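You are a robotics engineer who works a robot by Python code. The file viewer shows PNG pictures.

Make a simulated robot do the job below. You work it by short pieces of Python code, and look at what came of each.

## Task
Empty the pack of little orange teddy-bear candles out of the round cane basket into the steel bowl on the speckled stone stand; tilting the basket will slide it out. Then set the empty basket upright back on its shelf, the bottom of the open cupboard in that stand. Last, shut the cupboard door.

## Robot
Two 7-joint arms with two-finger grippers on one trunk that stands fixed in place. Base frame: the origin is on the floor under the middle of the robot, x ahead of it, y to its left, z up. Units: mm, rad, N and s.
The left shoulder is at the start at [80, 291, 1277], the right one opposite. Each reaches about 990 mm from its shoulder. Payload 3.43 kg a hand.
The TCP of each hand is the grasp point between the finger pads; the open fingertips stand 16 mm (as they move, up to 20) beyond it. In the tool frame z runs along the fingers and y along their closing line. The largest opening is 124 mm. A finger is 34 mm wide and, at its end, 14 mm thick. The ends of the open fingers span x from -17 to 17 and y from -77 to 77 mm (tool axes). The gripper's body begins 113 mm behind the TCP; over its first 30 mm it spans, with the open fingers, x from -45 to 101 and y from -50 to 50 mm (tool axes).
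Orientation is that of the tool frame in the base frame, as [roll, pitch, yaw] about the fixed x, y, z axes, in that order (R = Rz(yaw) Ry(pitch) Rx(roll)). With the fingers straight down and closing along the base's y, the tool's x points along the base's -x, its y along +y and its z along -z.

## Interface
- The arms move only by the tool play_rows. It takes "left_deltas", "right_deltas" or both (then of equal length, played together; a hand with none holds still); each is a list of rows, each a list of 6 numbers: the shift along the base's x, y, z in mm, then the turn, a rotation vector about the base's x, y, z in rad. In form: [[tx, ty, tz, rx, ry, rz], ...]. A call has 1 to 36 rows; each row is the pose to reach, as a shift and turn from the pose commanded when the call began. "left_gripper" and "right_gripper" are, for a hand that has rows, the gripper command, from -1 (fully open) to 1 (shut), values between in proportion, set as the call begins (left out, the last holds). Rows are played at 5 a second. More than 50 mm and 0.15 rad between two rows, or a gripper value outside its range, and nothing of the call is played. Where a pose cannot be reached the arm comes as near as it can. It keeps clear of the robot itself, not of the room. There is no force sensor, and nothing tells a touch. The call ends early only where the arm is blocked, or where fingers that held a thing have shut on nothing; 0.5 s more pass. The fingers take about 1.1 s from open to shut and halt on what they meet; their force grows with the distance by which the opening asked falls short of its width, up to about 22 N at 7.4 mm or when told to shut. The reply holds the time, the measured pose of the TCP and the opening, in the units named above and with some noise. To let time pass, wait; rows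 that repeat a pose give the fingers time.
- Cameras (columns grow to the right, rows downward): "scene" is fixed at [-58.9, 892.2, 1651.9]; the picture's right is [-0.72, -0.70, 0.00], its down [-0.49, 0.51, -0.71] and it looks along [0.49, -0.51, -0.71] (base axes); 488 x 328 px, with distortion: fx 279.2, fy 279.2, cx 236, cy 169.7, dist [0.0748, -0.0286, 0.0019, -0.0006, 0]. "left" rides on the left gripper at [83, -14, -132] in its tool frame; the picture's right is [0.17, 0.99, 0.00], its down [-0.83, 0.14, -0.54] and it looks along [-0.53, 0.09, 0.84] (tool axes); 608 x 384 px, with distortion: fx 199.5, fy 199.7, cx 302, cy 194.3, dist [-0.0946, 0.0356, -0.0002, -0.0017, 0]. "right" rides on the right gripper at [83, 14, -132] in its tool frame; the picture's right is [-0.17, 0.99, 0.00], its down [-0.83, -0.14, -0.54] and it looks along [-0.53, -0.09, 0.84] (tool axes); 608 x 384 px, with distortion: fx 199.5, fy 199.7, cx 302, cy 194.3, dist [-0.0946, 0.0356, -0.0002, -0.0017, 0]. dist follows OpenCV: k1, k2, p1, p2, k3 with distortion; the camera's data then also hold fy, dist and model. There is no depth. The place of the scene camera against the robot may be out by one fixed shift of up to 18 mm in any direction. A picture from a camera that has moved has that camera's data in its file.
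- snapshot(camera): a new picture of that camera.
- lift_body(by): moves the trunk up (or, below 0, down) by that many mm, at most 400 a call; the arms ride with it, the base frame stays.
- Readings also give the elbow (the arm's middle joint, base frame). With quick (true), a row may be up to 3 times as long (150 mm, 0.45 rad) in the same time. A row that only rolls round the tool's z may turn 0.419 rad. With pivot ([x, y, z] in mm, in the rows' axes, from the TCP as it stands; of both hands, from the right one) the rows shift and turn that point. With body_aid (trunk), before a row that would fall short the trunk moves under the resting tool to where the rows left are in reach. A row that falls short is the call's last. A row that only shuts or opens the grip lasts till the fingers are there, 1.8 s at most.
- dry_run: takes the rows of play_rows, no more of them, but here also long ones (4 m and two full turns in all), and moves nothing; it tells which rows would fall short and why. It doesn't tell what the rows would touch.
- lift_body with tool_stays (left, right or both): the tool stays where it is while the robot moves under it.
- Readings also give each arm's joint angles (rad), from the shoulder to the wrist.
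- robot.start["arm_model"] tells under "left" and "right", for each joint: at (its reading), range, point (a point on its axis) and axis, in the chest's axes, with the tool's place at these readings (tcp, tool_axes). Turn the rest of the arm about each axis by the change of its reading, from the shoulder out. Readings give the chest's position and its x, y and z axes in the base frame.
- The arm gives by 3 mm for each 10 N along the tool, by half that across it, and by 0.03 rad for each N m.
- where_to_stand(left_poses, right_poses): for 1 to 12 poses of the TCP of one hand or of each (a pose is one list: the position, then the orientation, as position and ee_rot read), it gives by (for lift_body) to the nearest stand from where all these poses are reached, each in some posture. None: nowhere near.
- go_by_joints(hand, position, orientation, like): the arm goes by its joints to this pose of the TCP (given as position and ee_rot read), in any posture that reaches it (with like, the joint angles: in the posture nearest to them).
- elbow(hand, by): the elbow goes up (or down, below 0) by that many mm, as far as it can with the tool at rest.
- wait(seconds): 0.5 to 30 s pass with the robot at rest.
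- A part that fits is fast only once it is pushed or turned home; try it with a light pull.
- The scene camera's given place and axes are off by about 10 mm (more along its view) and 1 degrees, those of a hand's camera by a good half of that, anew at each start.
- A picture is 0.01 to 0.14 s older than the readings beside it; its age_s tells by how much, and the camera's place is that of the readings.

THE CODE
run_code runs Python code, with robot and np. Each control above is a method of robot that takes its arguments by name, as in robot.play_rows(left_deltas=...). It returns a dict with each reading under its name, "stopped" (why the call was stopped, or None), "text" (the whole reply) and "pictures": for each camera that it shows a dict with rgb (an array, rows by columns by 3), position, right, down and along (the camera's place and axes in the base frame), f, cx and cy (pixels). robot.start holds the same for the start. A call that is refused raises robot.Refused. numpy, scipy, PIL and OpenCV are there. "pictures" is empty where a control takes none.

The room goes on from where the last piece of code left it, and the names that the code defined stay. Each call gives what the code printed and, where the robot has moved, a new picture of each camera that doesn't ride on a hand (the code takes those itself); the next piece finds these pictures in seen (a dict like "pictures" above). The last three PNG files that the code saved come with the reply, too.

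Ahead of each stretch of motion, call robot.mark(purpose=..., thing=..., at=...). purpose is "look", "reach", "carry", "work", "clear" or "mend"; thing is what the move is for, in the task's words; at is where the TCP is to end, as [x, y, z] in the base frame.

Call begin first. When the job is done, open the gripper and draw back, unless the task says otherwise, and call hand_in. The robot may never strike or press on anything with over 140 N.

Request:
begin()

```text
The code runs in /workdir/runs/start0.
clock: 0.0
left_position: [457.7, 559.9, 1198.0]
left_ee_rot: [3.141, 0.0, -3.14]
left_width: 124.2
left_joint angles: [0.264, 2.276, 0.297, 1.742, -1.422, 0.667, 1.988]
left_elbow: [173.7, 577.2, 1517.8]
right_position: [396.0, -370.3, 1218.1]
right_ee_rot: [3.141, 0.0, 3.141]
right_width: 124.1
right_joint angles: [0.377, 2.416, 0.539, 2.236, -1.157, 0.815, 2.714]
right_elbow: [143.5, -531.7, 1572.2]
trunk travel left (down, up): [-433.0, 157.0]
chest position: [63.3, 1.0, 1286.5]
chest axes: [[0.8766, 0.0002, -0.4812], [-0.0002, 1.0, 0.0], [0.4812, 0.0001, 0.8766]]
at 0 s; pictures: scene
```

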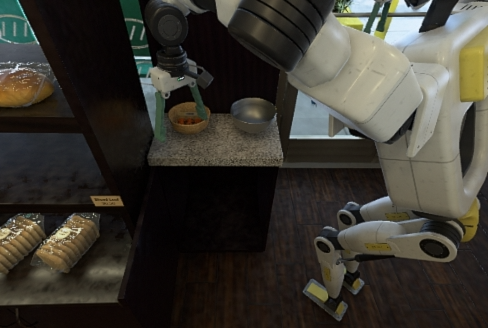

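```python
import numpy as np, cv2, json
from PIL import Image
print(robot.start.keys())
print(robot.start['text'])
print(robot.start['arm_model'])
def save(p,name,s=2,gamma=1.0):
    a=p['rgb'].astype(np.float32)/255
    a=(np.clip(a,0,1)**gamma*255).astype(np.uint8)
    Image.fromarray(a).resize((int(a.shape[1]*s),int(a.shape[0]*s)),Image.LANCZOS).save(name)
P={}
for c in ['scene','left','right']:
    r=robot.snapshot(camera=c)
    p=r['pictures'][c]
    P[c+'0']=p
    print(c,{k:v for k,v in p.items() if k!='rgb'})
    save(p,c+'0.png',3 if c=='scene' else 2.5,0.6)
```

```text
dict_keys(['stopped', 'text', 'clock', 'left_position', 'left_ee_rot', 'left_width', 'left_joint angles', 'left_elbow', 'right_position', 'right_ee_rot', 'right_width', 'right_joint angles', 'right_elbow', 'trunk travel left (down, up)', 'chest position', 'chest axes', 'pictures', 'arm_model'])
clock: 0.0
left_position: [457.7, 559.9, 1198.0]
left_ee_rot: [3.141, 0.0, -3.14]
left_width: 124.2
left_joint angles: [0.264, 2.276, 0.297, 1.742, -1.422, 0.667, 1.988]
left_elbow: [173.7, 577.2, 1517.8]
right_position: [396.0, -370.3, 1218.1]
right_ee_rot: [3.141, 0.0, 3.141]
right_width: 124.1
right_joint angles: [0.377, 2.416, 0.539, 2.236, -1.157, 0.815, 2.714]
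right_elbow: [143.5, -531.7, 1572.2]
trunk travel left (down, up): [-433.0, 157.0]
chest position: [63.3, 1.0, 1286.5]
chest axes: [[0.8766, 0.0002, -0.4812], [-0.0002, 1.0, 0.0], [0.4812, 0.0001, 0.8766]]
{'left': {'at': [0.26372, 2.27539, 0.29618, 1.74184, -1.42192, 0.66706, 1.98758], 'range': [[-1.15192, 2.96706], [-0.40143, 2.56563], [-2.56563, 2.56563], [0.03491, 2.51327], [-1.46608, 1.46608], [-2.00713, 2.00713], [-3.00197, 3.00197]], 'point': [[20.0, 216.1, 0.0], [20.0, 291.0, 0.0], [0.5, 378.9, 72.2], [-17.2, 578.1, 255.5], [224.6, 514.3, 374.3], [272.5, 559.7, 328.7], [299.0, 559.7, 280.5]], 'axis': [[0.0, -1.0, 0.0], [0.9654, 0.0, 0.2607], [0.1688, -0.7619, -0.6253], [0.4718, 0.6195, -0.6274], [0.0191, -0.7186, -0.6951], [-0.8017, 0.4044, -0.4401], [-0.4812, 0.0001, 0.8766]], 'slides': [False, False, False, False, False, False, False], 'tcp': [390.4, 559.7, 113.9], 'tool_axes': [[-0.8766, -0.0006, -0.4812], [-0.0005, 1.0, -0.0003], [0.4812, -0.0001, -0.8766]]}, 'right': {'at': [0.37734, 2.41623, 0.54, 2.23542, -1.15768, 0.81437, 2.71364], 'range': [[-1.15192, 2.96706], [-0.40143, 2.56563], [-2.56563, 2.56563], [0.03491, 2.51327], [-1.46608, 1.46608], [-2.00713, 2.00713], [-3.00197, 3.00197]], 'point': [[20.0, -216.0, 0.0], [20.0, -291.0, 0.0], [-11.8, -367.5, 80.3], [-64.5, -533.9, 288.0], [133.9, -347.3, 337.2], [207.0, -371.5, 314.5], [233.5, -371.5, 266.3]], 'axis': [[0.0, -1.0, 0.0], [-0.9297, 0.0, -0.3684], [-0.2757, -0.6634, 0.6957], [-0.6876, 0.6418, 0.3395], [0.1972, -0.2849, 0.938], [0.3639, 0.9097, 0.1998], [0.4813, 0.0, -0.8766]], 'slides': [False, False, False, False, False, False, False], 'tcp': [324.9, -371.5, 99.7], 'tool_axes': [[-0.8766, 0.0001, -0.4813], [0.0001, 1.0, 0.0001], [0.4813, 0.0, -0.8766]]}}
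scene {'position': array([ -58.9,  892.2, 1651.9]), 'right': array([-0.7159, -0.6982,  0.    ]), 'down': array([-0.4928,  0.5053, -0.7084]), 'along': array([ 0.4946, -0.5072, -0.7058]), 'f': 279.2, 'cx': 236.0, 'cy': 169.7, 'fy': 279.2, 'dist': array([ 0.0748, -0.0286,  0.0019, -0.0006,  0.    ]), 'model': 'radial', 'age_s': 0.031}
left {'position': array([ 376.3,  545.7, 1330.3]), 'right': array([-0.167,  0.986,  0.001]), 'down': array([0.83  , 0.1401, 0.54  ]), 'along': array([ 0.5321,  0.0911, -0.8417]), 'f': 199.5, 'cx': 302.0, 'cy': 194.3, 'fy': 199.7, 'dist': array([-0.0946,  0.0356, -0.0002, -0.0017,  0.    ]), 'model': 'radial', 'age_s': 0.028}
right {'position': array([ 311.5, -358.9, 1349.4]), 'right': array([ 0.1658,  0.9862, -0.0013]), 'down': array([ 0.8305, -0.139 ,  0.5394]), 'along': array([ 0.5317, -0.0905, -0.842 ]), 'f': 199.5, 'cx': 302.0, 'cy': 194.3, 'fy': 199.7, 'dist': array([-0.0946,  0.0356, -0.0002, -0.0017,  0.    ]), 'model': 'radial', 'age_s': 0.029}
at 0 s; pictures: scene0.png, left0.png, right0.png
```

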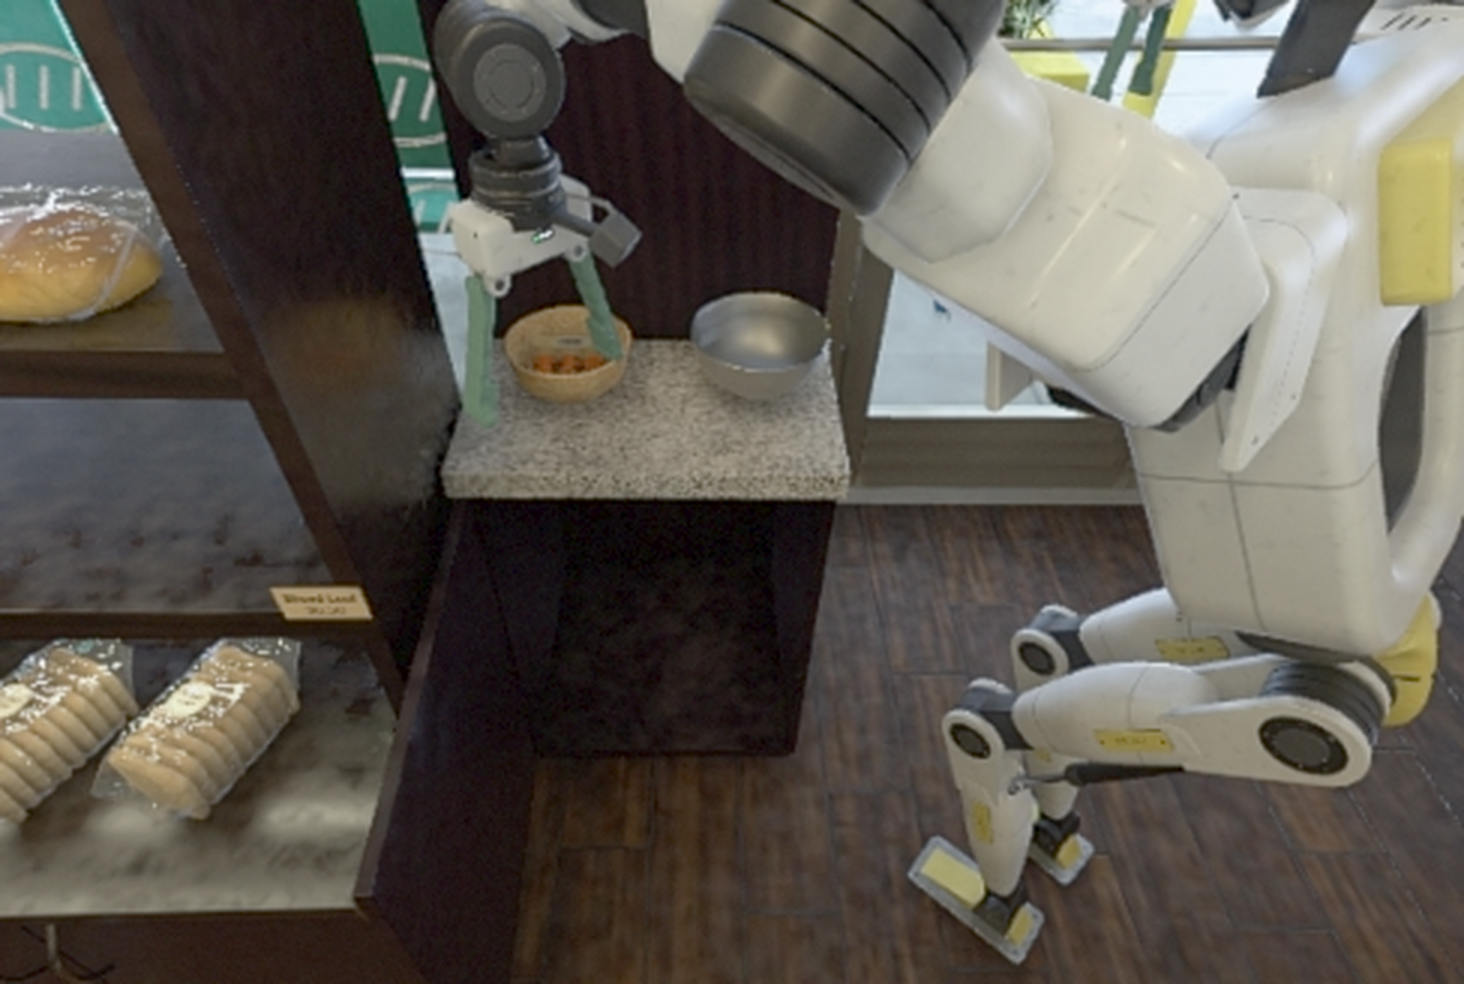

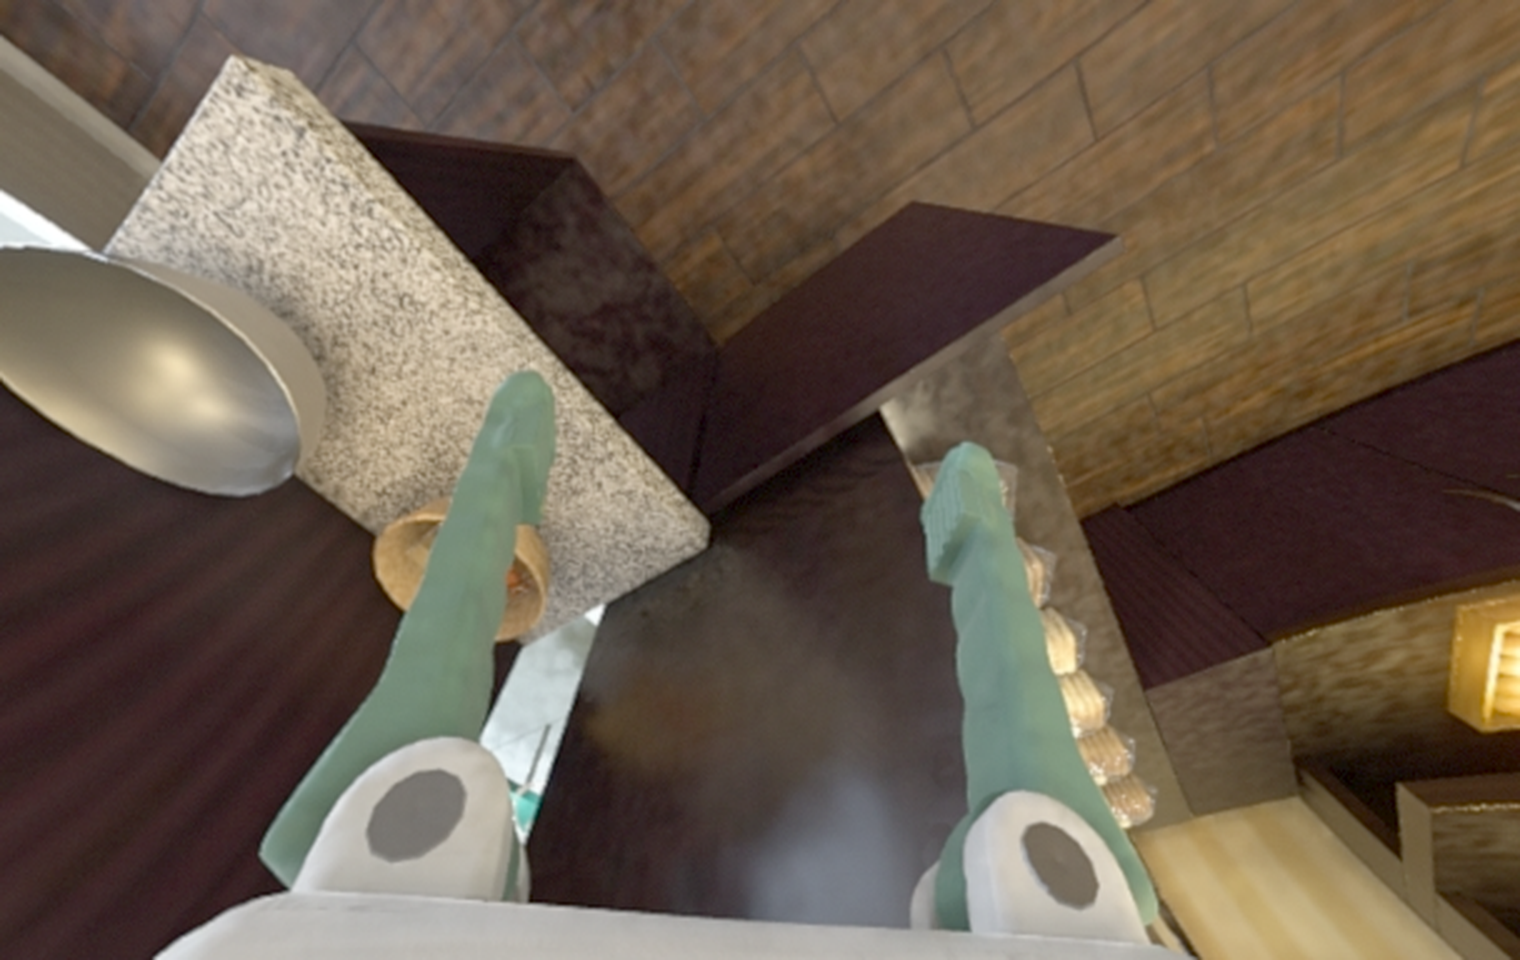

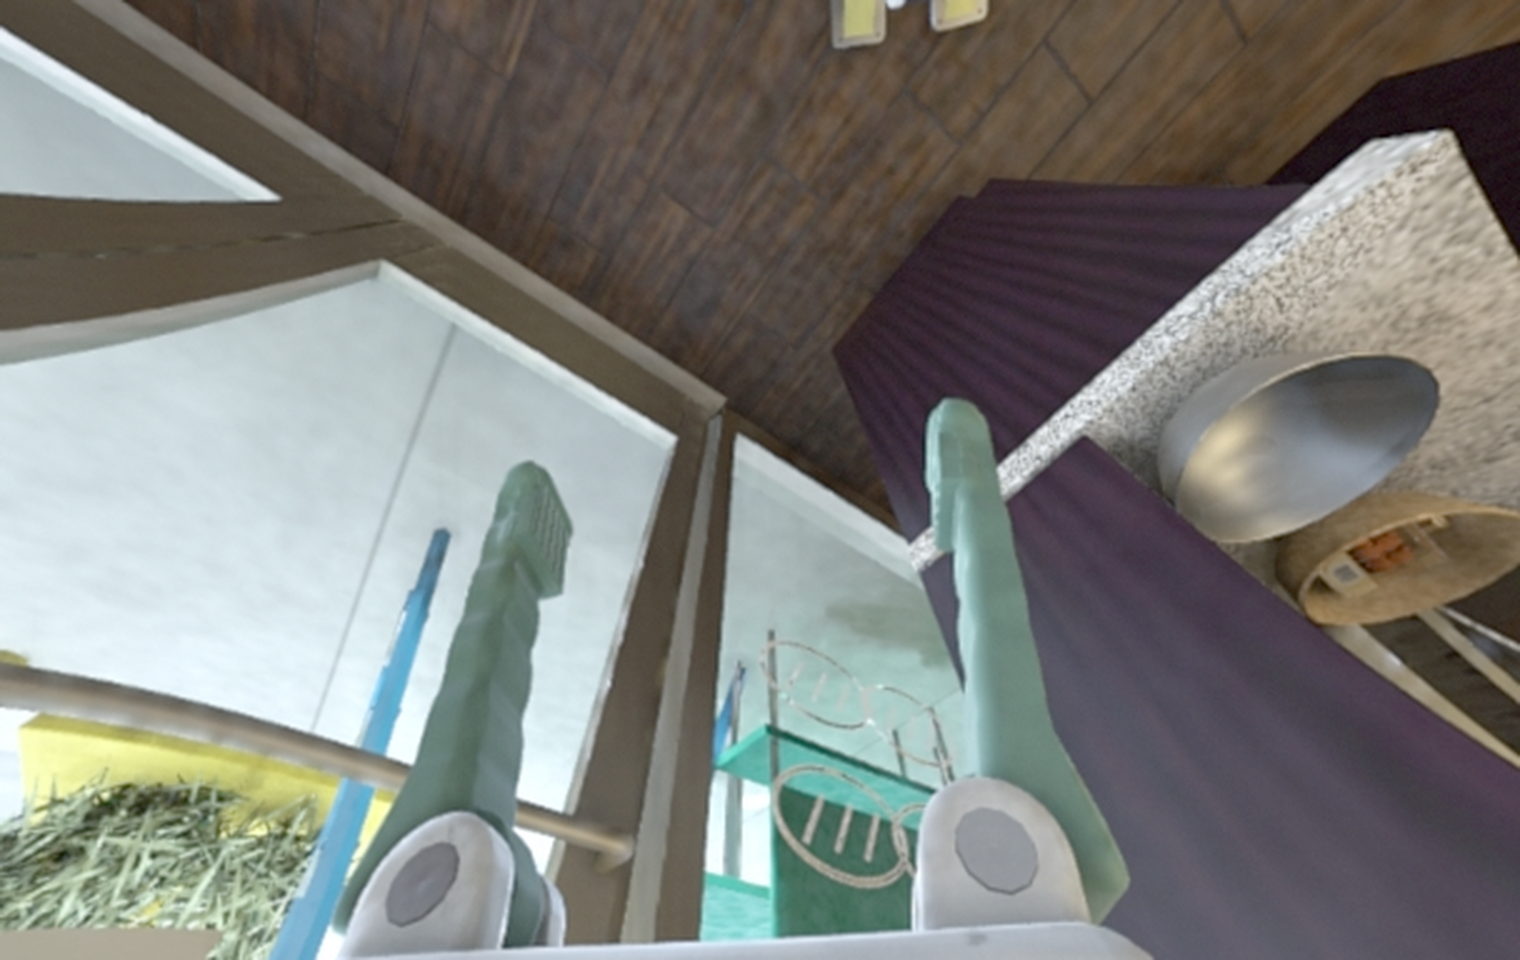

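```python
def K(p): return np.array([[p['f'],0,p['cx']],[0,p.get('fy',p['f']),p['cy']],[0,0,1]])
def Rc(p): return np.array([p['right'],p['down'],p['along']])
def ray(p,u,v):
    x=cv2.undistortPointsIter(np.array([[[u,v]]],float),K(p),np.array(p['dist']),None,None,(cv2.TERM_CRITERIA_COUNT|cv2.TERM_CRITERIA_EPS,100,1e-9))[0,0]
    d=Rc(p).T@np.array([x[0],x[1],1.]);return np.array(p['position'],float),d/np.linalg.norm(d)
def proj(p,X):
    X=np.atleast_2d(np.array(X,float));Xc=(X-p['position'])@Rc(p).T
    return cv2.projectPoints(Xc,np.zeros(3),np.zeros(3),K(p),np.array(p['dist']))[0][:,0]
def onz(p,u,v,z):
    o,d=ray(p,u,v);return o+d*(z-o[2])/d[2]
def tri(obs):
    A=np.zeros((3,3));b=np.zeros(3);rs=[]
    for p,u,v in obs:
        o,d=ray(p,u,v);M=np.eye(3)-np.outer(d,d);A+=M;b+=M@o;rs.append((o,M))
    X=np.linalg.solve(A,b);return X.round(1),[round(float(np.linalg.norm(M@(X-o))),1) for o,M in rs]
def crop(p,name,box,s=8,gamma=0.6,pts=None,lines=None,step=10,gain=1):
    x0,y0,x1,y1=box
    a=p['rgb'][y0:y1,x0:x1].astype(np.float32)/255
    a=(np.clip(a*gain,0,1)**gamma*255).astype(np.uint8)
    a=cv2.resize(a,None,fx=s,fy=s,interpolation=cv2.INTER_CUBIC)
    f=lambda u,v:(int(round((u-x0+.5)*s-.5)),int(round((v-y0+.5)*s-.5)))
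    for u in range((x0//step+1)*step,x1,step):
        q=f(u,y0);cv2.line(a,(q[0],0),(q[0],8),(255,255,0),1);cv2.putText(a,str(u),(q[0]-12,20),0,0.38,(255,255,0),1)
    for v in range((y0//step+1)*step,y1,step):
        q=f(x0,v);cv2.line(a,(0,q[1]),(8,q[1]),(255,255,0),1);cv2.putText(a,str(v),(10,q[1]+4),0,0.38,(255,255,0),1)
    if pts is not None:
        for u,v in pts: cv2.circle(a,f(u,v),2,(0,255,255),-1)
    if lines is not None:
        for L in lines:
            for i in range(len(L)-1):
                if np.all(np.abs(L[i:i+2])<3000): cv2.line(a,f(*L[i]),f(*L[i+1]),(0,255,0),1)
    Image.fromarray(a).save(name)
np.set_printoptions(suppress=True,precision=3,linewidth=150)
def avg(c,n=8):
    ps=[robot.snapshot(camera=c)['pictures'][c] for i in range(n)]
    p=dict(ps[0]);p['rgb']=np.mean([q['rgb'].astype(np.float32) for q in ps],0)
    for k in ['position','right','down','along']: p[k]=np.mean([q[k] for q in ps],0)
    return p
S0=avg('scene');L0=avg('left');R0=avg('right')
crop(S0,'a.png',(135,85,295,180),9)
crop(S0,'b.png',(100,150,300,328),6,gamma=0.5,gain=3)
crop(L0,'c.png',(80,10,470,270),4,gamma=0.5,gain=1.5,step=20)
```

```text
at 0 s; pictures: a.png, b.png, c.png
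```

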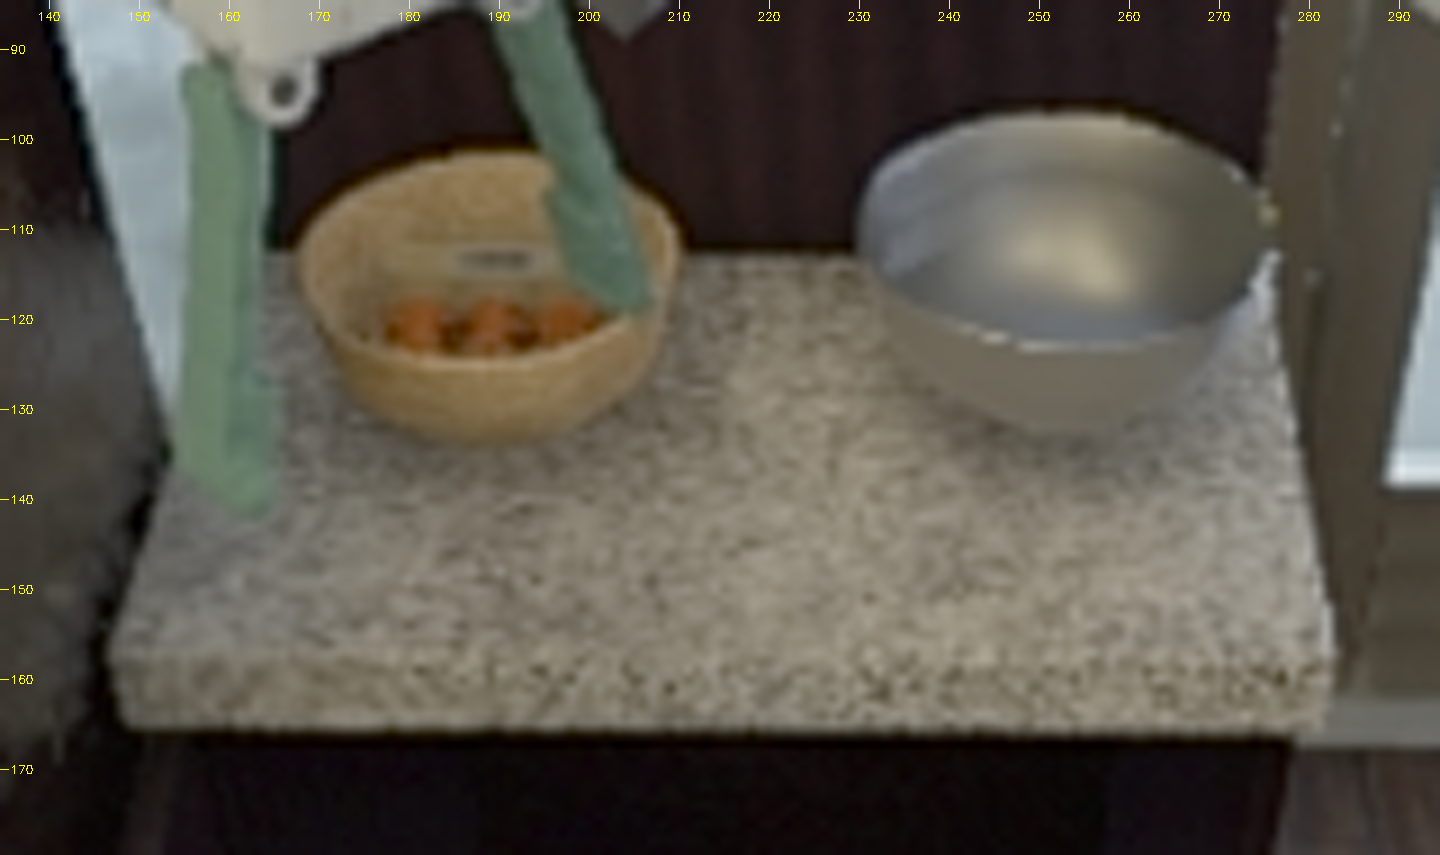

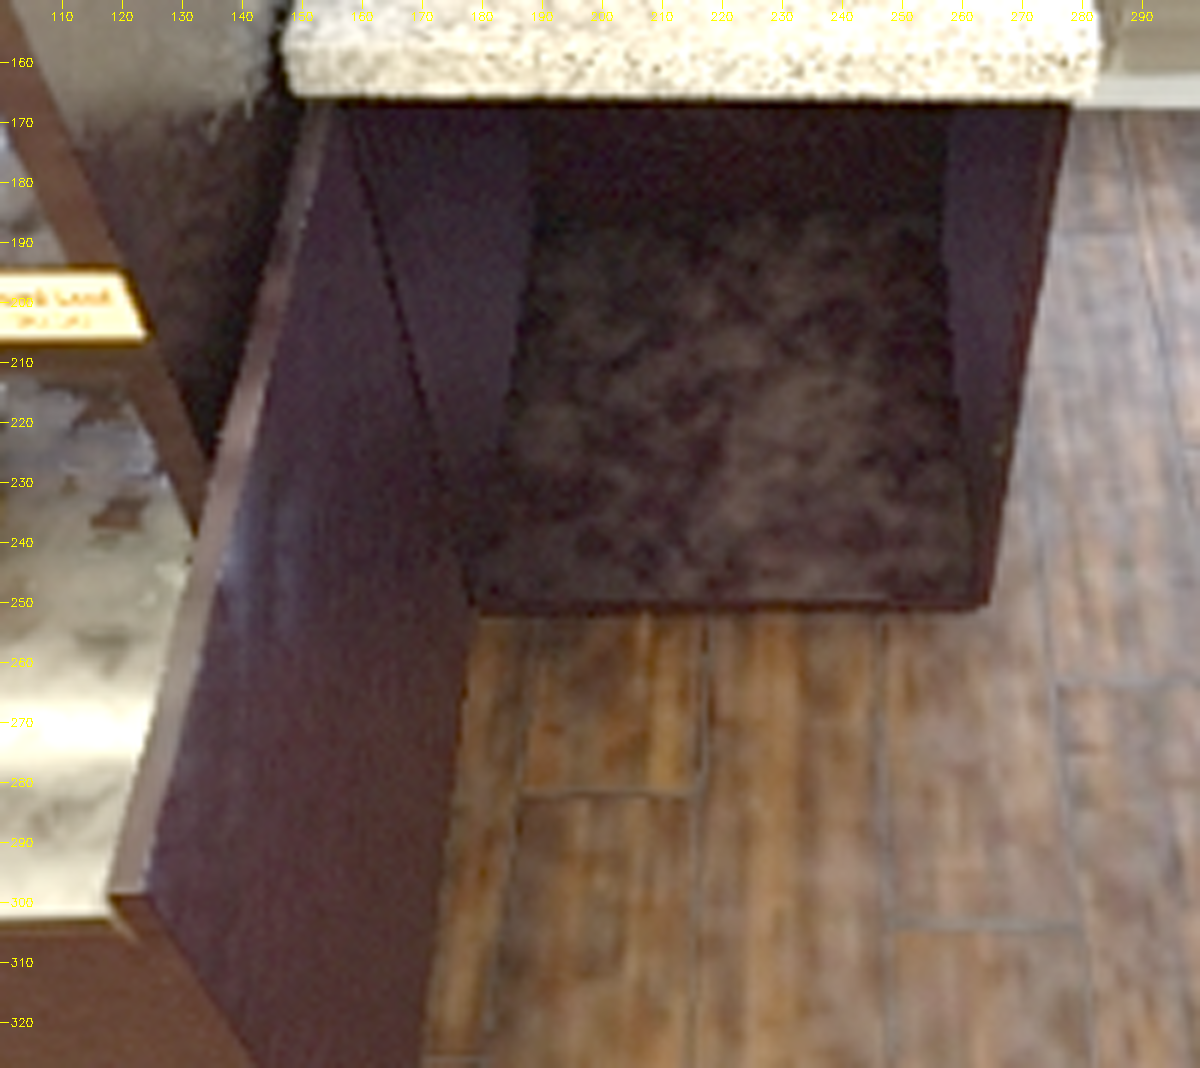

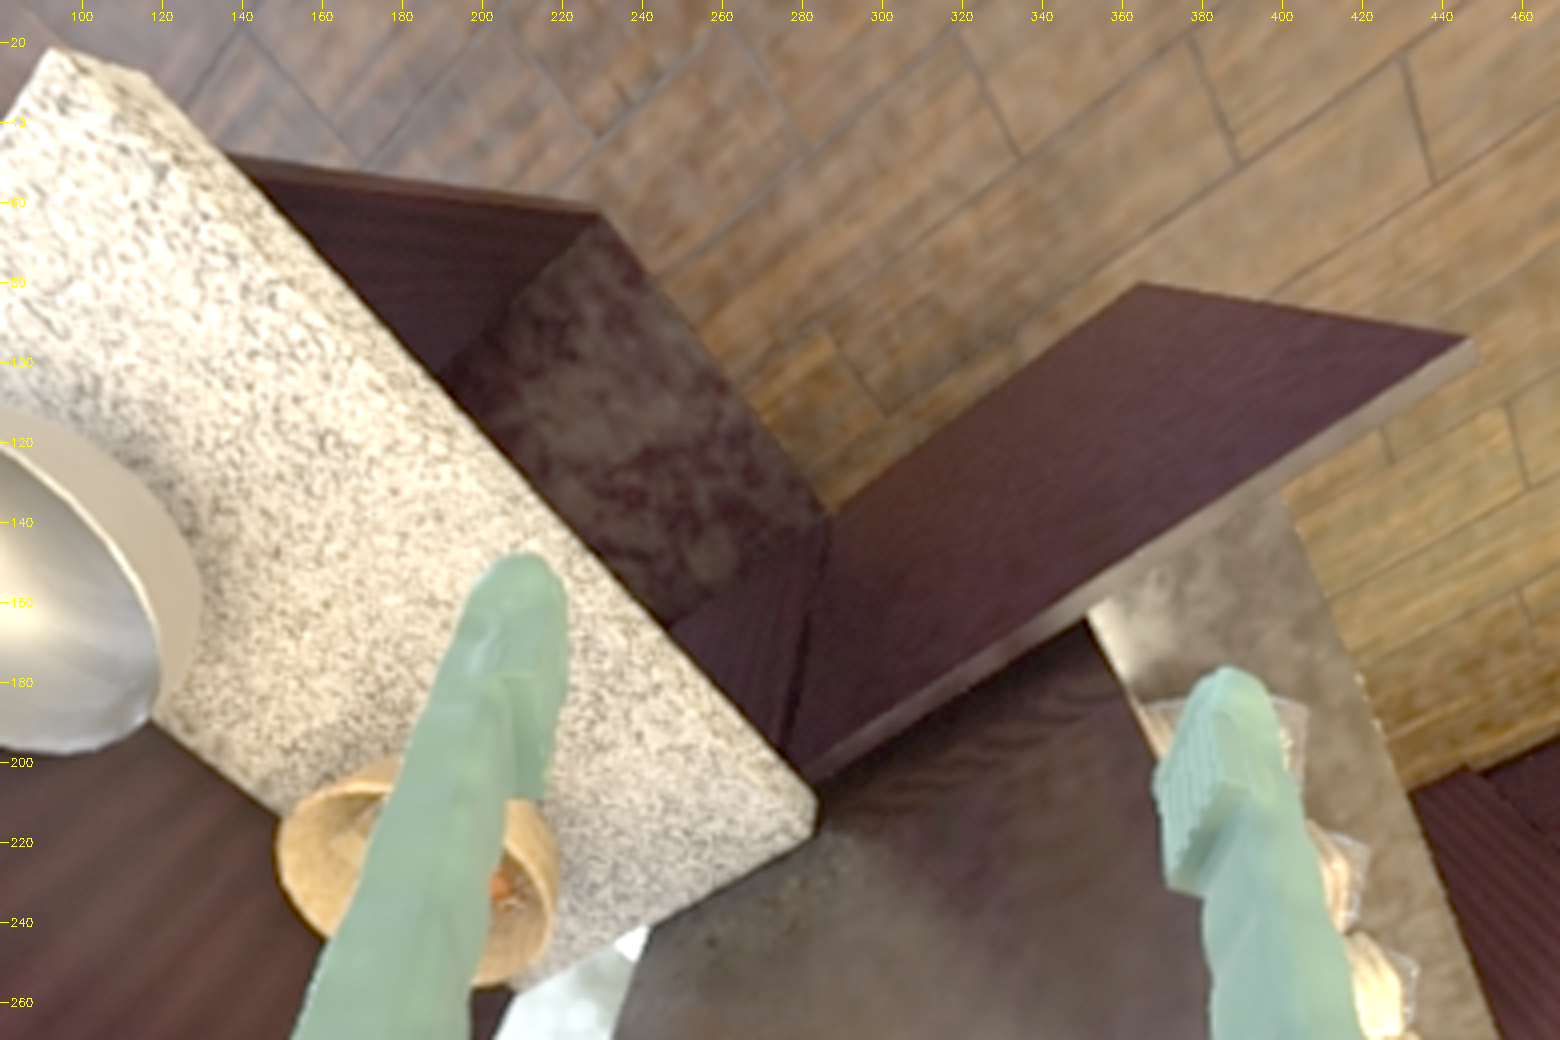

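```python
crop(R0,'a.png',(320,20,608,290),5,gamma=0.6,gain=1.2,step=20)
crop(L0,'b.png',(0,10,240,270),5,gamma=0.7,gain=1,step=20)
print('top FR',tri([(S0,283,158),(L0,92.5,21.5),(R0,579,51.5)]),tri([(L0,92.5,21.5),(R0,579,51.5)]))
print('bot FR',tri([(S0,281,166),(L0,116,27.5),(R0,548,56)]))
print('top FL',tri([(S0,146.5,157.5),(L0,283.5,218.5)]))
print('bot FL',tri([(S0,148.5,165.5),(L0,284,209)]))
print('floor FR',tri([(S0,264,250),(L0,230,60.5)]))
print('floor FL',tri([(S0,178.5,250.5),(L0,286.5,139)]))
print('door top in',tri([(S0,123.5,298.5),(L0,447,93.5)]))
print('door top out',tri([(S0,117.5,298.5),(L0,449.5,99.5)]))
```

```text
top FR (array([373.4, 171. , 889.7]), [11.2, 9.9, 4.5]) (array([368.8, 171.5, 883.5]), [4.3, 4.3])
bot FR (array([373.1, 172.6, 845.4]), [13.1, 10.9, 5.5])
top FL (array([730.3, 558.8, 922.3]), [11.0, 11.0])
bot FL (array([732.7, 558.2, 878.1]), [12.0, 12.0])
floor FR (array([390.1, 200.3, 206.2]), [3.2, 3.2])
floor FL (array([753.9, 523.4, 158.9]), [10.2, 10.2])
door top in (array([365.1, 882.2, 853.2]), [9.2, 9.2])
door top out (array([375.4, 893.3, 855.4]), [9.2, 9.2])
at 0 s; pictures: a.png, b.png
```

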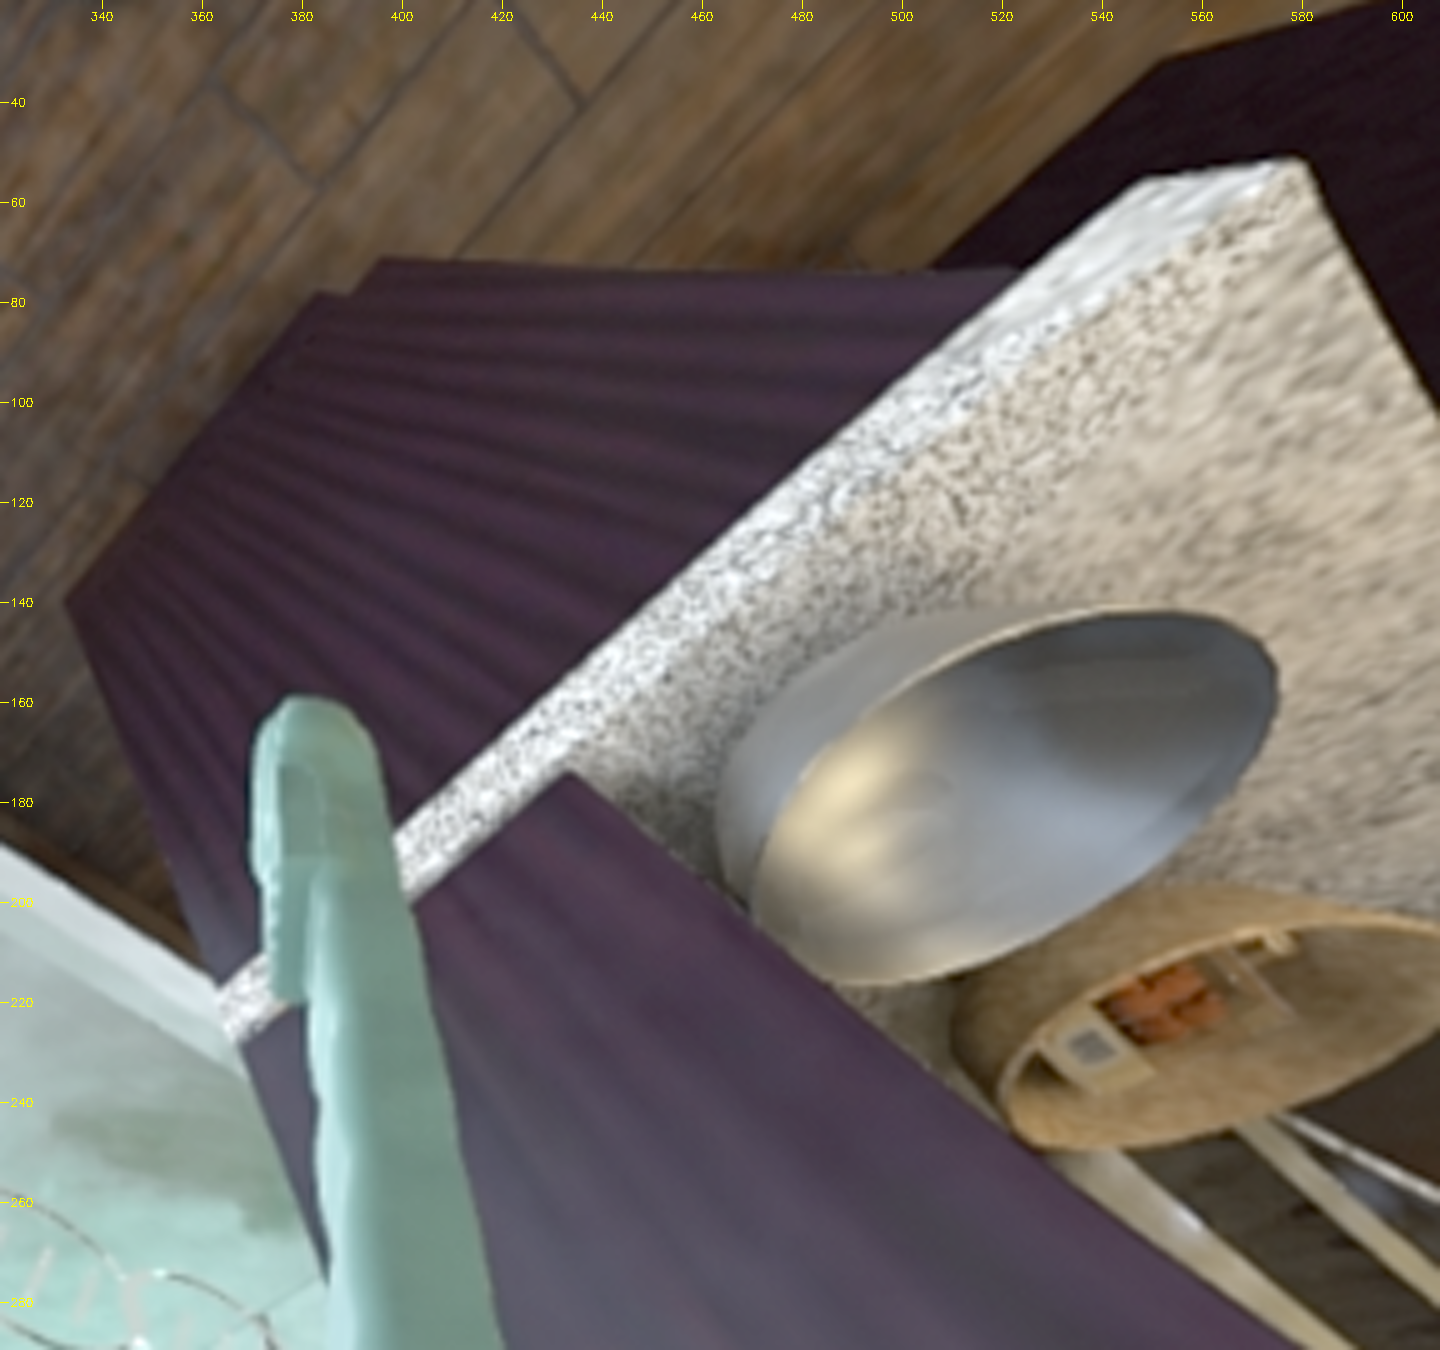

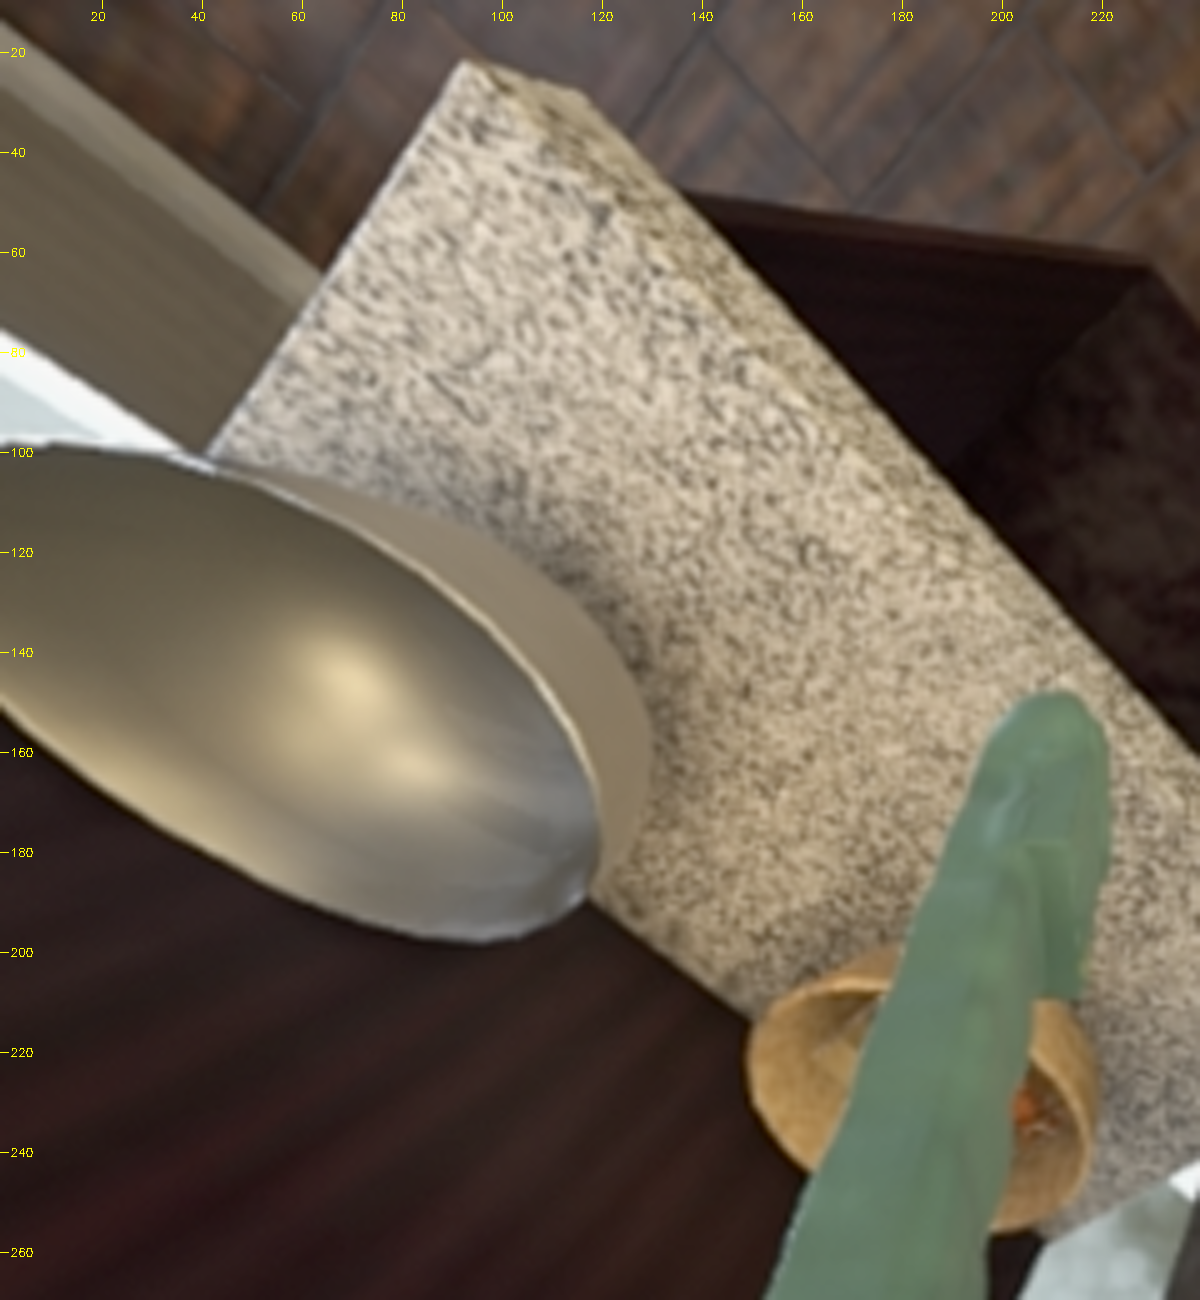

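```python
from scipy.spatial.transform import Rotation as Ro
from scipy.optimize import least_squares
def adj(p,c):
    # c: 3 shift (cam axes, mm), 3 rot (cam axes, rad)
    q=dict(p);R=Rc(p);U,_,Vt=np.linalg.svd(R);R=U@Vt
    q['position']=p['position']+R.T@c[:3];R2=(R.T@Ro.from_rotvec(c[3:]).as_matrix()).T
    q['right'],q['down'],q['along']=R2;return q
def px(box0,s,pts): return [((x+.5)/s-.5+box0[0],(y+.5)/s-.5+box0[1]) for x,y in pts]
init=dict(ox=370,oy=170,th=0.8,zt=900,W=530,tk=40,D=290,Dall=650,cs=10,cf=25,zf=130,zb=110,phi=1.57,DL=500,zd=850,zdb=115,ha=510,hb=20,cb=600,
 wa=100,wb=180,wr=100,wz=990,ka=400,kb=180,kr=90,kz=970,us=10,toe=90)
names=list(init)
def frame(m):
    a=np.array([np.cos(m['th']),np.sin(m['th']),0]);b=np.array([a[1],-a[0],0]);O=np.array([m['ox'],m['oy'],0])
    return lambda A,B,Z:O+a*A+b*B+np.array([0,0,Z])
IM={'S0':(S0,0),'L0':(L0,1),'R0':(R0,2)}
def geo(m):
    F=frame(m);g={}
    g['tFR']=F(0,0,m['zt']);g['bFR']=F(0,0,m['zt']-m['tk']);g['tFL']=F(m['W'],0,m['zt']);g['bFL']=F(m['W'],0,m['zt']-m['tk'])
    g['tBR']=F(0,m['Dall'],m['zt']);g['bBR']=F(0,m['Dall'],m['zt']-m['tk']);g['tBL']=F(m['W'],m['Dall'],m['zt'])
    g['uR']=F(m['us'],m['D'],m['zt']);g['uL']=F(m['W']-m['us'],m['D'],m['zt']);g['uRt']=F(m['us'],m['D'],1300);g['uLt']=F(m['W']-m['us'],m['D'],1300)
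    g['cRb']=F(m['cs'],m['cf'],m['zb']);g['cRt']=F(m['cs'],m['cf'],850);g['cLb']=F(m['W']-m['cs'],m['cf'],m['zb'])
    g['fR']=F(m['cs']+18,m['cf'],m['zf']);g['fL']=F(m['W']-m['cs']-18,m['cf'],m['zf'])
    g['fRB']=F(m['cs']+18,m['cb'],m['zf']);g['fLB']=F(m['W']-m['cs']-18,m['cb'],m['zf'])
    g['toe']=F(m['cs'],m['toe'],0);g['back0']=F(m['cs'],m['cb']+18,0)
    da,db=-np.cos(m['phi']),-np.sin(m['phi'])
    g['hT']=F(m['ha'],m['hb'],m['zd']);g['hB']=F(m['ha'],m['hb'],m['zdb'])
    g['dT']=F(m['ha']+da*m['DL'],m['hb']+db*m['DL'],m['zd']);g['dB']=F(m['ha']+da*m['DL'],m['hb']+db*m['DL'],m['zdb'])
    g['bowl']=(F(m['wa'],m['wb'],m['wz']),m['wr']);g['bask']=(F(m['ka'],m['kb'],m['kz']),m['kr'])
    return g
PT=[('S0','tFR',283,158),('L0','tFR',92.5,21.3),('R0','tFR',579.5,51),('S0','bFR',281.3,166),('L0','bFR',116,27.5),('R0','bFR',548,55.5),
('S0','tFL',146.3,157.5),('L0','tFL',283.5,218.5),('S0','bFL',148.5,165.5),('L0','bFL',284,209),
('S0','cRb',264,251),('L0','cRb',230.5,60),('R0','cRb',395.5,71),('S0','dT',123.5,298.5),('L0','dT',447,93.5),('L0','dB',364.5,80),('R0','dB',552,31.5),
('L0','hB',287,138.5),('S0','hB',178.5,252),('R0','uR',433.5,173.5),('R0','toe',383,78),('R0','back0',332,139.5),('R0','tBR',367,229),('R0','bBR',362.5,218),
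('S0','fRB',256.5,185),('S0','fLB',189,185),('S0','fR',261.5,249.3),('L0','fR',228.5,63)]
LN=[('L0','tFR','tBR',px((0,10),5,[(210,450),(320,285)])),('L0','bFR','bFL',px((0,10),5,[(690,200),(950,480),(1190,750)])),
('L0','uR','uL',px((0,10),5,[(592,900),(750,1015)])),('S0','uR','uL',px((135,85),9,[(700,252),(840,254),(280,251)])),
('L0','tFL','tBL',px((80,10),4,[(650,925),(520,988)])),('S0','tFL','tBL',px((135,85),9,[(165,490)])),('S0','tFR','tBR',px((135,85),9,[(1280,350),(1305,500)])),
('R0','bFR','bBR',px((320,20),5,[(1020,272),(700,555),(400,828)])),('R0','tFR','tFL',px((320,20),5,[(1438,412)])),
('R0','uR','uL',px((320,20),5,[(740,900),(1000,1115)])),('R0','cRb','cRt',px((320,20),5,[(700,268),(1000,267)])),
('L0','cRb','cRt',px((80,10),4,[(230,152),(400,175)])),('S0','cRb','cRt',px((100,150),6,[(1072,110),(1030,360)])),
('L0','hT','dT',px((80,10),4,[(810,770),(1100,572)])),('L0','hB','dB',px((80,10),4,[(1000,382)])),('S0','hT','dT',px((100,150),6,[(333,110),(240,490)])),('S0','hB','dB',px((100,150),6,[(420,1060)])),
('L0','hT','hB',px((80,10),4,[(786,760),(812,610)])),('S0','hT','hB',px((100,150),6,[(355,160),(420,400)])),('R0','hB','dB',px((320,20),5,[(935,265)]))]
CI=[('S0','bowl',px((135,85),9,[(858,235),(900,165),(980,122),(1070,110),(1160,125),(1240,170),(1277,235),(1240,300),(1160,338),(1060,347),(970,332),(890,292)])),
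('L0','bowl',px((0,10),5,[(50,445),(200,460),(350,520),(480,620),(570,730),(603,830),(580,905),(480,942),(350,918),(200,850),(50,755)])),
('R0','bowl',px((320,20),5,[(752,910),(790,790),(880,700),(1000,635),(1150,609),(1240,628),(1279,690),(1240,780),(1130,885),(1000,955),(870,985),(790,965)])),
('S0','bask',px((135,85),9,[(296,260),(330,200),(400,162),(480,148),(660,200),(684,250),(650,315),(570,360),(470,372),(380,355),(320,315)])),
('L0','bask',px((0,10),5,[(748,1060),(770,1008),(820,985),(880,980),(765,1125),(810,1170),(1010,1230),(1065,1205),(1094,1140),(1080,1085),(1040,1035)])),
('R0','bask',px((320,20),5,[(997,1110),(1030,1050),(1110,985),(1220,935),(1330,917),(1430,925),(1040,1147),(1120,1148),(1240,1128),(1340,1085),(1430,1035)]))]
def unpack(x):
    m=dict(zip(names,x[:len(names)]));C=x[len(names):].reshape(3,6);return m,C
def res(x,verbose=False):
    m,C=unpack(x);g=geo(m);cam={k:adj(p,C[i]) for k,(p,i) in IM.items()};r=[]
    for im,k,u,v in PT:
        e=proj(cam[im],g[k])[0]-[u,v];r+=list(e/0.7)
        if verbose and np.linalg.norm(e)>1:print(im,k,e)
    for im,k1,k2,pts in LN:
        c=cam[im];n=np.cross(g[k1]-c['position'],g[k2]-c['position']);n/=np.linalg.norm(n)
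        e=[ray(c,u,v)[1]@n*c['f'] for u,v in pts];r+=list(np.array(e)/0.5)
        if verbose and np.abs(e).max()>.8:print(im,k1,k2,np.array(e))
    t=np.linspace(0,2*np.pi,181)
    for im,k,pts in CI:
        cc,rr=g[k];q=proj(cam[im],cc+rr*np.c_[np.cos(t),np.sin(t),0*t]);e=[]
        for u in pts:
            i=np.argmin(np.linalg.norm((q[:-1]+q[1:])/2-u,axis=1));d=q[i+1]-q[i];d/=np.linalg.norm(d);w=u-q[i];e.append(d[0]*w[1]-d[1]*w[0])
        r+=list(np.array(e)/0.7)
        if verbose:print(im,k,np.array(e).round(1))
    r+=list(C[0,:3]/12)+list(C[0,3:]/0.012)
    for i in (1,2): r+=list(C[i,:3]/3.5)+list(C[i,3:]/0.007)
    r+=[(m['zf']-m['zb']-18)/3]
    return np.array(r)
x0=np.r_[[init[k] for k in names],np.zeros(18)]
sol=least_squares(res,x0,x_scale='jac',loss='soft_l1');res(sol.x,True)
M,C=unpack(sol.x);sd=np.sqrt(np.diag(np.linalg.inv(sol.jac.T@sol.jac)))
print({k:(round(M[k],3),round(s,2)) for k,s in zip(names,sd)});print(C);print(geo(M))
```

```text
L0 cRb [-1.763  0.073]
L0 hB [ 0.839 -1.332]
S0 hB [-0.139 -1.3  ]
R0 tBR [-0.574 -1.154]
L0 fR [1.529 0.101]
L0 tFL tBL [0.137 2.024]
R0 uR uL [-3.06  -5.006]
L0 hT dT [ 0.701 -0.947]
S0 bowl [ 0.3 -0.9 -0.2  0.3  0.3 -0.1  0.1 -0.1  0.   0.1  0.3  0.6]
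L0 bowl [-0.5  1.5  1.5 -0.2 -0.3 -0.2  0.1  0.1 -0.  -0.2  0.6]
R0 bowl [-0.   0.3  0.2 -0.  -0.7 -0.4  0.2 -0.1  0.4  0.1 -0.1 -0.7]
S0 bask [ 0.   0.5  0.7  0.5  0.2  0.4  0.4  0.7  0.4  0.  -0.5]
L0 bask [-0.2  0.2 -0.3 -0.2  0.4 -0.2 -0.1 -0.6 -0.1  1.2  2. ]
R0 bask [ 0.3 -1.2 -0.7  0.2 -0.2 -0.5 -0.  -0.5  0.6 -0.4 -0.1]
{'ox': (np.float64(369.42), np.float64(4.18)), 'oy': (np.float64(171.03), np.float64(3.53)), 'th': (np.float64(0.783), np.float64(0.01)), 'zt': (np.float64(884.918), np.float64(3.83)), 'W': (np.float64(542.388), np.float64(3.41)), 'tk': (np.float64(45.502), np.float64(1.14)), 'D': (np.float64(312.591), np.float64(2.36)), 'Dall': (np.float64(559.095), np.float64(4.02)), 'cs': (np.float64(6.284), np.float64(1.74)), 'cf': (np.float64(28.761), np.float64(1.99)), 'zf': (np.float64(109.614), np.float64(10.64)), 'zb': (np.float64(90.731), np.float64(10.54)), 'phi': (np.float64(1.531), np.float64(0.01)), 'DL': (np.float64(537.238), np.float64(5.57)), 'zd': (np.float64(832.864), np.float64(5.3)), 'zdb': (np.float64(107.434), np.float64(9.78)), 'ha': (np.float64(521.723), np.float64(3.92)), 'hb': (np.float64(20.97), np.float64(4.3)), 'cb': (np.float64(540.093), np.float64(6.04)), 'wa': (np.float64(114.232), np.float64(1.09)), 'wb': (np.float64(214.825), np.float64(1.41)), 'wr': (np.float64(99.536), np.float64(0.7)), 'wz': (np.float64(971.19), np.float64(3.55)), 'ka': (np.float64(390.727), np.float64(2.44)), 'kb': (np.float64(205.58), np.float64(1.79)), 'kr': (np.float64(90.819), np.float64(0.77)), 'kz': (np.float64(956.69), np.float64(3.74)), 'us': (np.float64(9.252), np.float64(3.28)), 'toe': (np.float64(78.068), np.float64(5.04))}
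[[ 1.865  7.866 -0.047 -0.008  0.006 -0.012]
 [-3.013  5.33  -0.096  0.001  0.005 -0.003]
 [ 1.35  -3.232 -1.204 -0.007  0.003 -0.003]]
{'tFR': array([369.42 , 171.03 , 884.918]), 'bFR': array([369.42 , 171.03 , 839.415]), 'tFL': array([754.021, 553.477, 884.918]), 'bFL': array([754.021, 553.477, 839.415]), 'tBR': array([ 763.649, -225.419,  884.918]), 'bBR': array([ 763.649, -225.419,  839.415]), 'tBL': array([1148.25 ,  157.029,  884.918]), 'uR': array([596.394, -44.101, 884.918]), 'uL': array([967.874, 325.298, 884.918]), 'uRt': array([ 596.394,  -44.101, 1300.   ]), 'uLt': array([ 967.874,  325.298, 1300.   ]), 'cRb': array([394.156, 155.067,  90.731]), 'cRt': array([394.156, 155.067, 850.   ]), 'cLb': array([769.845, 528.652,  90.731]), 'fR': array([406.919, 167.759, 109.614]), 'fL': array([757.081, 515.96 , 109.614]), 'fRB': array([ 767.47 , -194.821,  109.614]), 'fLB': array([1117.632,  153.38 ,  109.614]), 'toe': array([428.924, 120.103,   0.   ]), 'back0': array([ 767.398, -220.277,    0.   ]), 'hT': array([754.155, 524.036, 832.864]), 'hB': array([754.155, 524.036, 107.434]), 'dT': array([360.331, 889.451, 832.864]), 'dB': array([360.331, 889.451, 107.434]), 'bowl': (array([601.898,  99.247, 971.19 ]), np.float64(99.53646251478737)), 'bask': (array([791.439, 300.764, 956.69 ]), np.float64(90.81919982068362))}
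at 0 s; pictures: none, as the robot has not moved
```

```python
S0a,L0a,R0a=adj(S0,C[0]),adj(L0,C[1]),adj(R0,C[2])
F=frame(M);av=np.array([np.cos(M['th']),np.sin(M['th']),0]);bv=np.array([av[1],-av[0],0]);O=F(0,0,0)
def toS(X): X=np.array(X,float)-O;return np.stack([X@av,X@bv,X[...,2]],-1)
def ona(p,u,v,A):
    o,d=ray(p,u,v);return o+d*(A-(o-O)@av)/(d@av)
def onb(p,u,v,B):
    o,d=ray(p,u,v);return o+d*(B-(o-O)@bv)/(d@bv)
def linetri(obs):  # line parallel to a: intersect in (b,z)
    A=[];b=[]
    for p,u,v in obs:
        o,d=ray(p,u,v);o=toS(o)[1:];d=np.array([d@bv,d[2]]);n=np.array([-d[1],d[0]])/np.linalg.norm(d);A.append(n);b.append(n@o)
    return np.linalg.lstsq(np.array(A),np.array(b),rcond=None)[0]
print('bar',linetri([(S0a,1050/3,44/3),(S0a,1250/3,45/3),(R0a,20/2.5,688/2.5),(R0a,400/2.5,778/2.5),(R0a,600/2.5,840/2.5)]))
print('glass bottom',linetri([(S0a,900/3,417/3),(R0a,385/2.5,260/2.5),(R0a,676/2.5,436/2.5)]))
print('right tcp',toS([396,-370,1218]))
print('bread shelf front',linetri([(S0a,50,302.8),(S0a,110,302.5),(L0a,400,133),(L0a,425,190)]))
for u,v in [(351,164),(370,200)]: print('side panel front L',toS(ona(L0a,u,v,545)))
for u,v in [(135,226),(122,194),(100,150),(60,68),(27,0)]: print('side panel front S',toS(ona(S0a,u,v,545)))
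for u,v in [(153,134),(120,5)]: print('side panel back S',toS(ona(S0a,u,v,545)))
for u,v in [(241,242),(213,340)]: print('side panel back L',toS(ona(L0a,u,v,545)))
def ony(p,u,v,y):
    o,d=ray(p,u,v);return o+d*(y-o[1])/d[1]
for y in (130,160,190): print('knee',ony(S0a,970/3,738/3,y),'hip',ony(S0a,1305/3,742/3,y),'ankle',ony(S0a,995/3,905/3,y))
print('foot',onz(S0a,925/3,850/3,10),onz(S0a,1025/3,945/3,10))
t=np.linspace(0,2*np.pi,61)
def circ(c,r): return np.array(c)+r*np.c_[np.cos(t),np.sin(t),0*t]
kc=geo(M)['bask'][0]
def ov(p): return [proj(p,circ(kc,M['kr'])),proj(p,circ([kc[0],kc[1],M['zt']],65)),proj(p,circ([kc[0],kc[1],M['zt']+20],78))]
crop(S0a,'a.png',(160,95,220,140),20,lines=ov(S0a))
crop(R0a,'b.png',(500,185,608,260),12,lines=ov(R0a))
crop(L0a,'c.png',(140,190,230,265),12,lines=ov(L0a))
```

```text
bar [ 916.99  1124.839]
glass bottom [908.986 246.752]
right tcp [-362.643  402.38  1218.   ]
bread shelf front [-445.02   617.336]
side panel front L [ 545.    -239.208  806.099]
side panel front L [ 545.    -240.325  991.27 ]
side panel front S [ 545.    -256.966  792.773]
side panel front S [ 545.    -253.306  964.238]
side panel front S [ 545.    -265.077 1156.085]
side panel front S [ 545.    -273.01  1378.674]
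side panel front S [ 545.    -276.299 1496.806]
side panel back S [545.    143.373 888.703]
side panel back S [ 545.     149.269 1374.503]
side panel back L [545.    172.493 882.369]
side panel back L [ 545.     157.257 1166.717]
knee [104.098 130.    482.147] hip [-190.598  130.     851.471] ankle [-43.287 130.    103.747]
knee [ 97.499 160.    527.808] hip [-185.638  160.     882.647] ankle [-44.105 160.    164.25 ]
knee [ 90.901 190.    573.47 ] hip [-180.678  190.     913.823] ankle [-44.923 190.    224.752]
foot [105.135  90.827  10.   ] [-114.473  105.284   10.   ]
at 0 s; pictures: a.png, b.png, c.png
```

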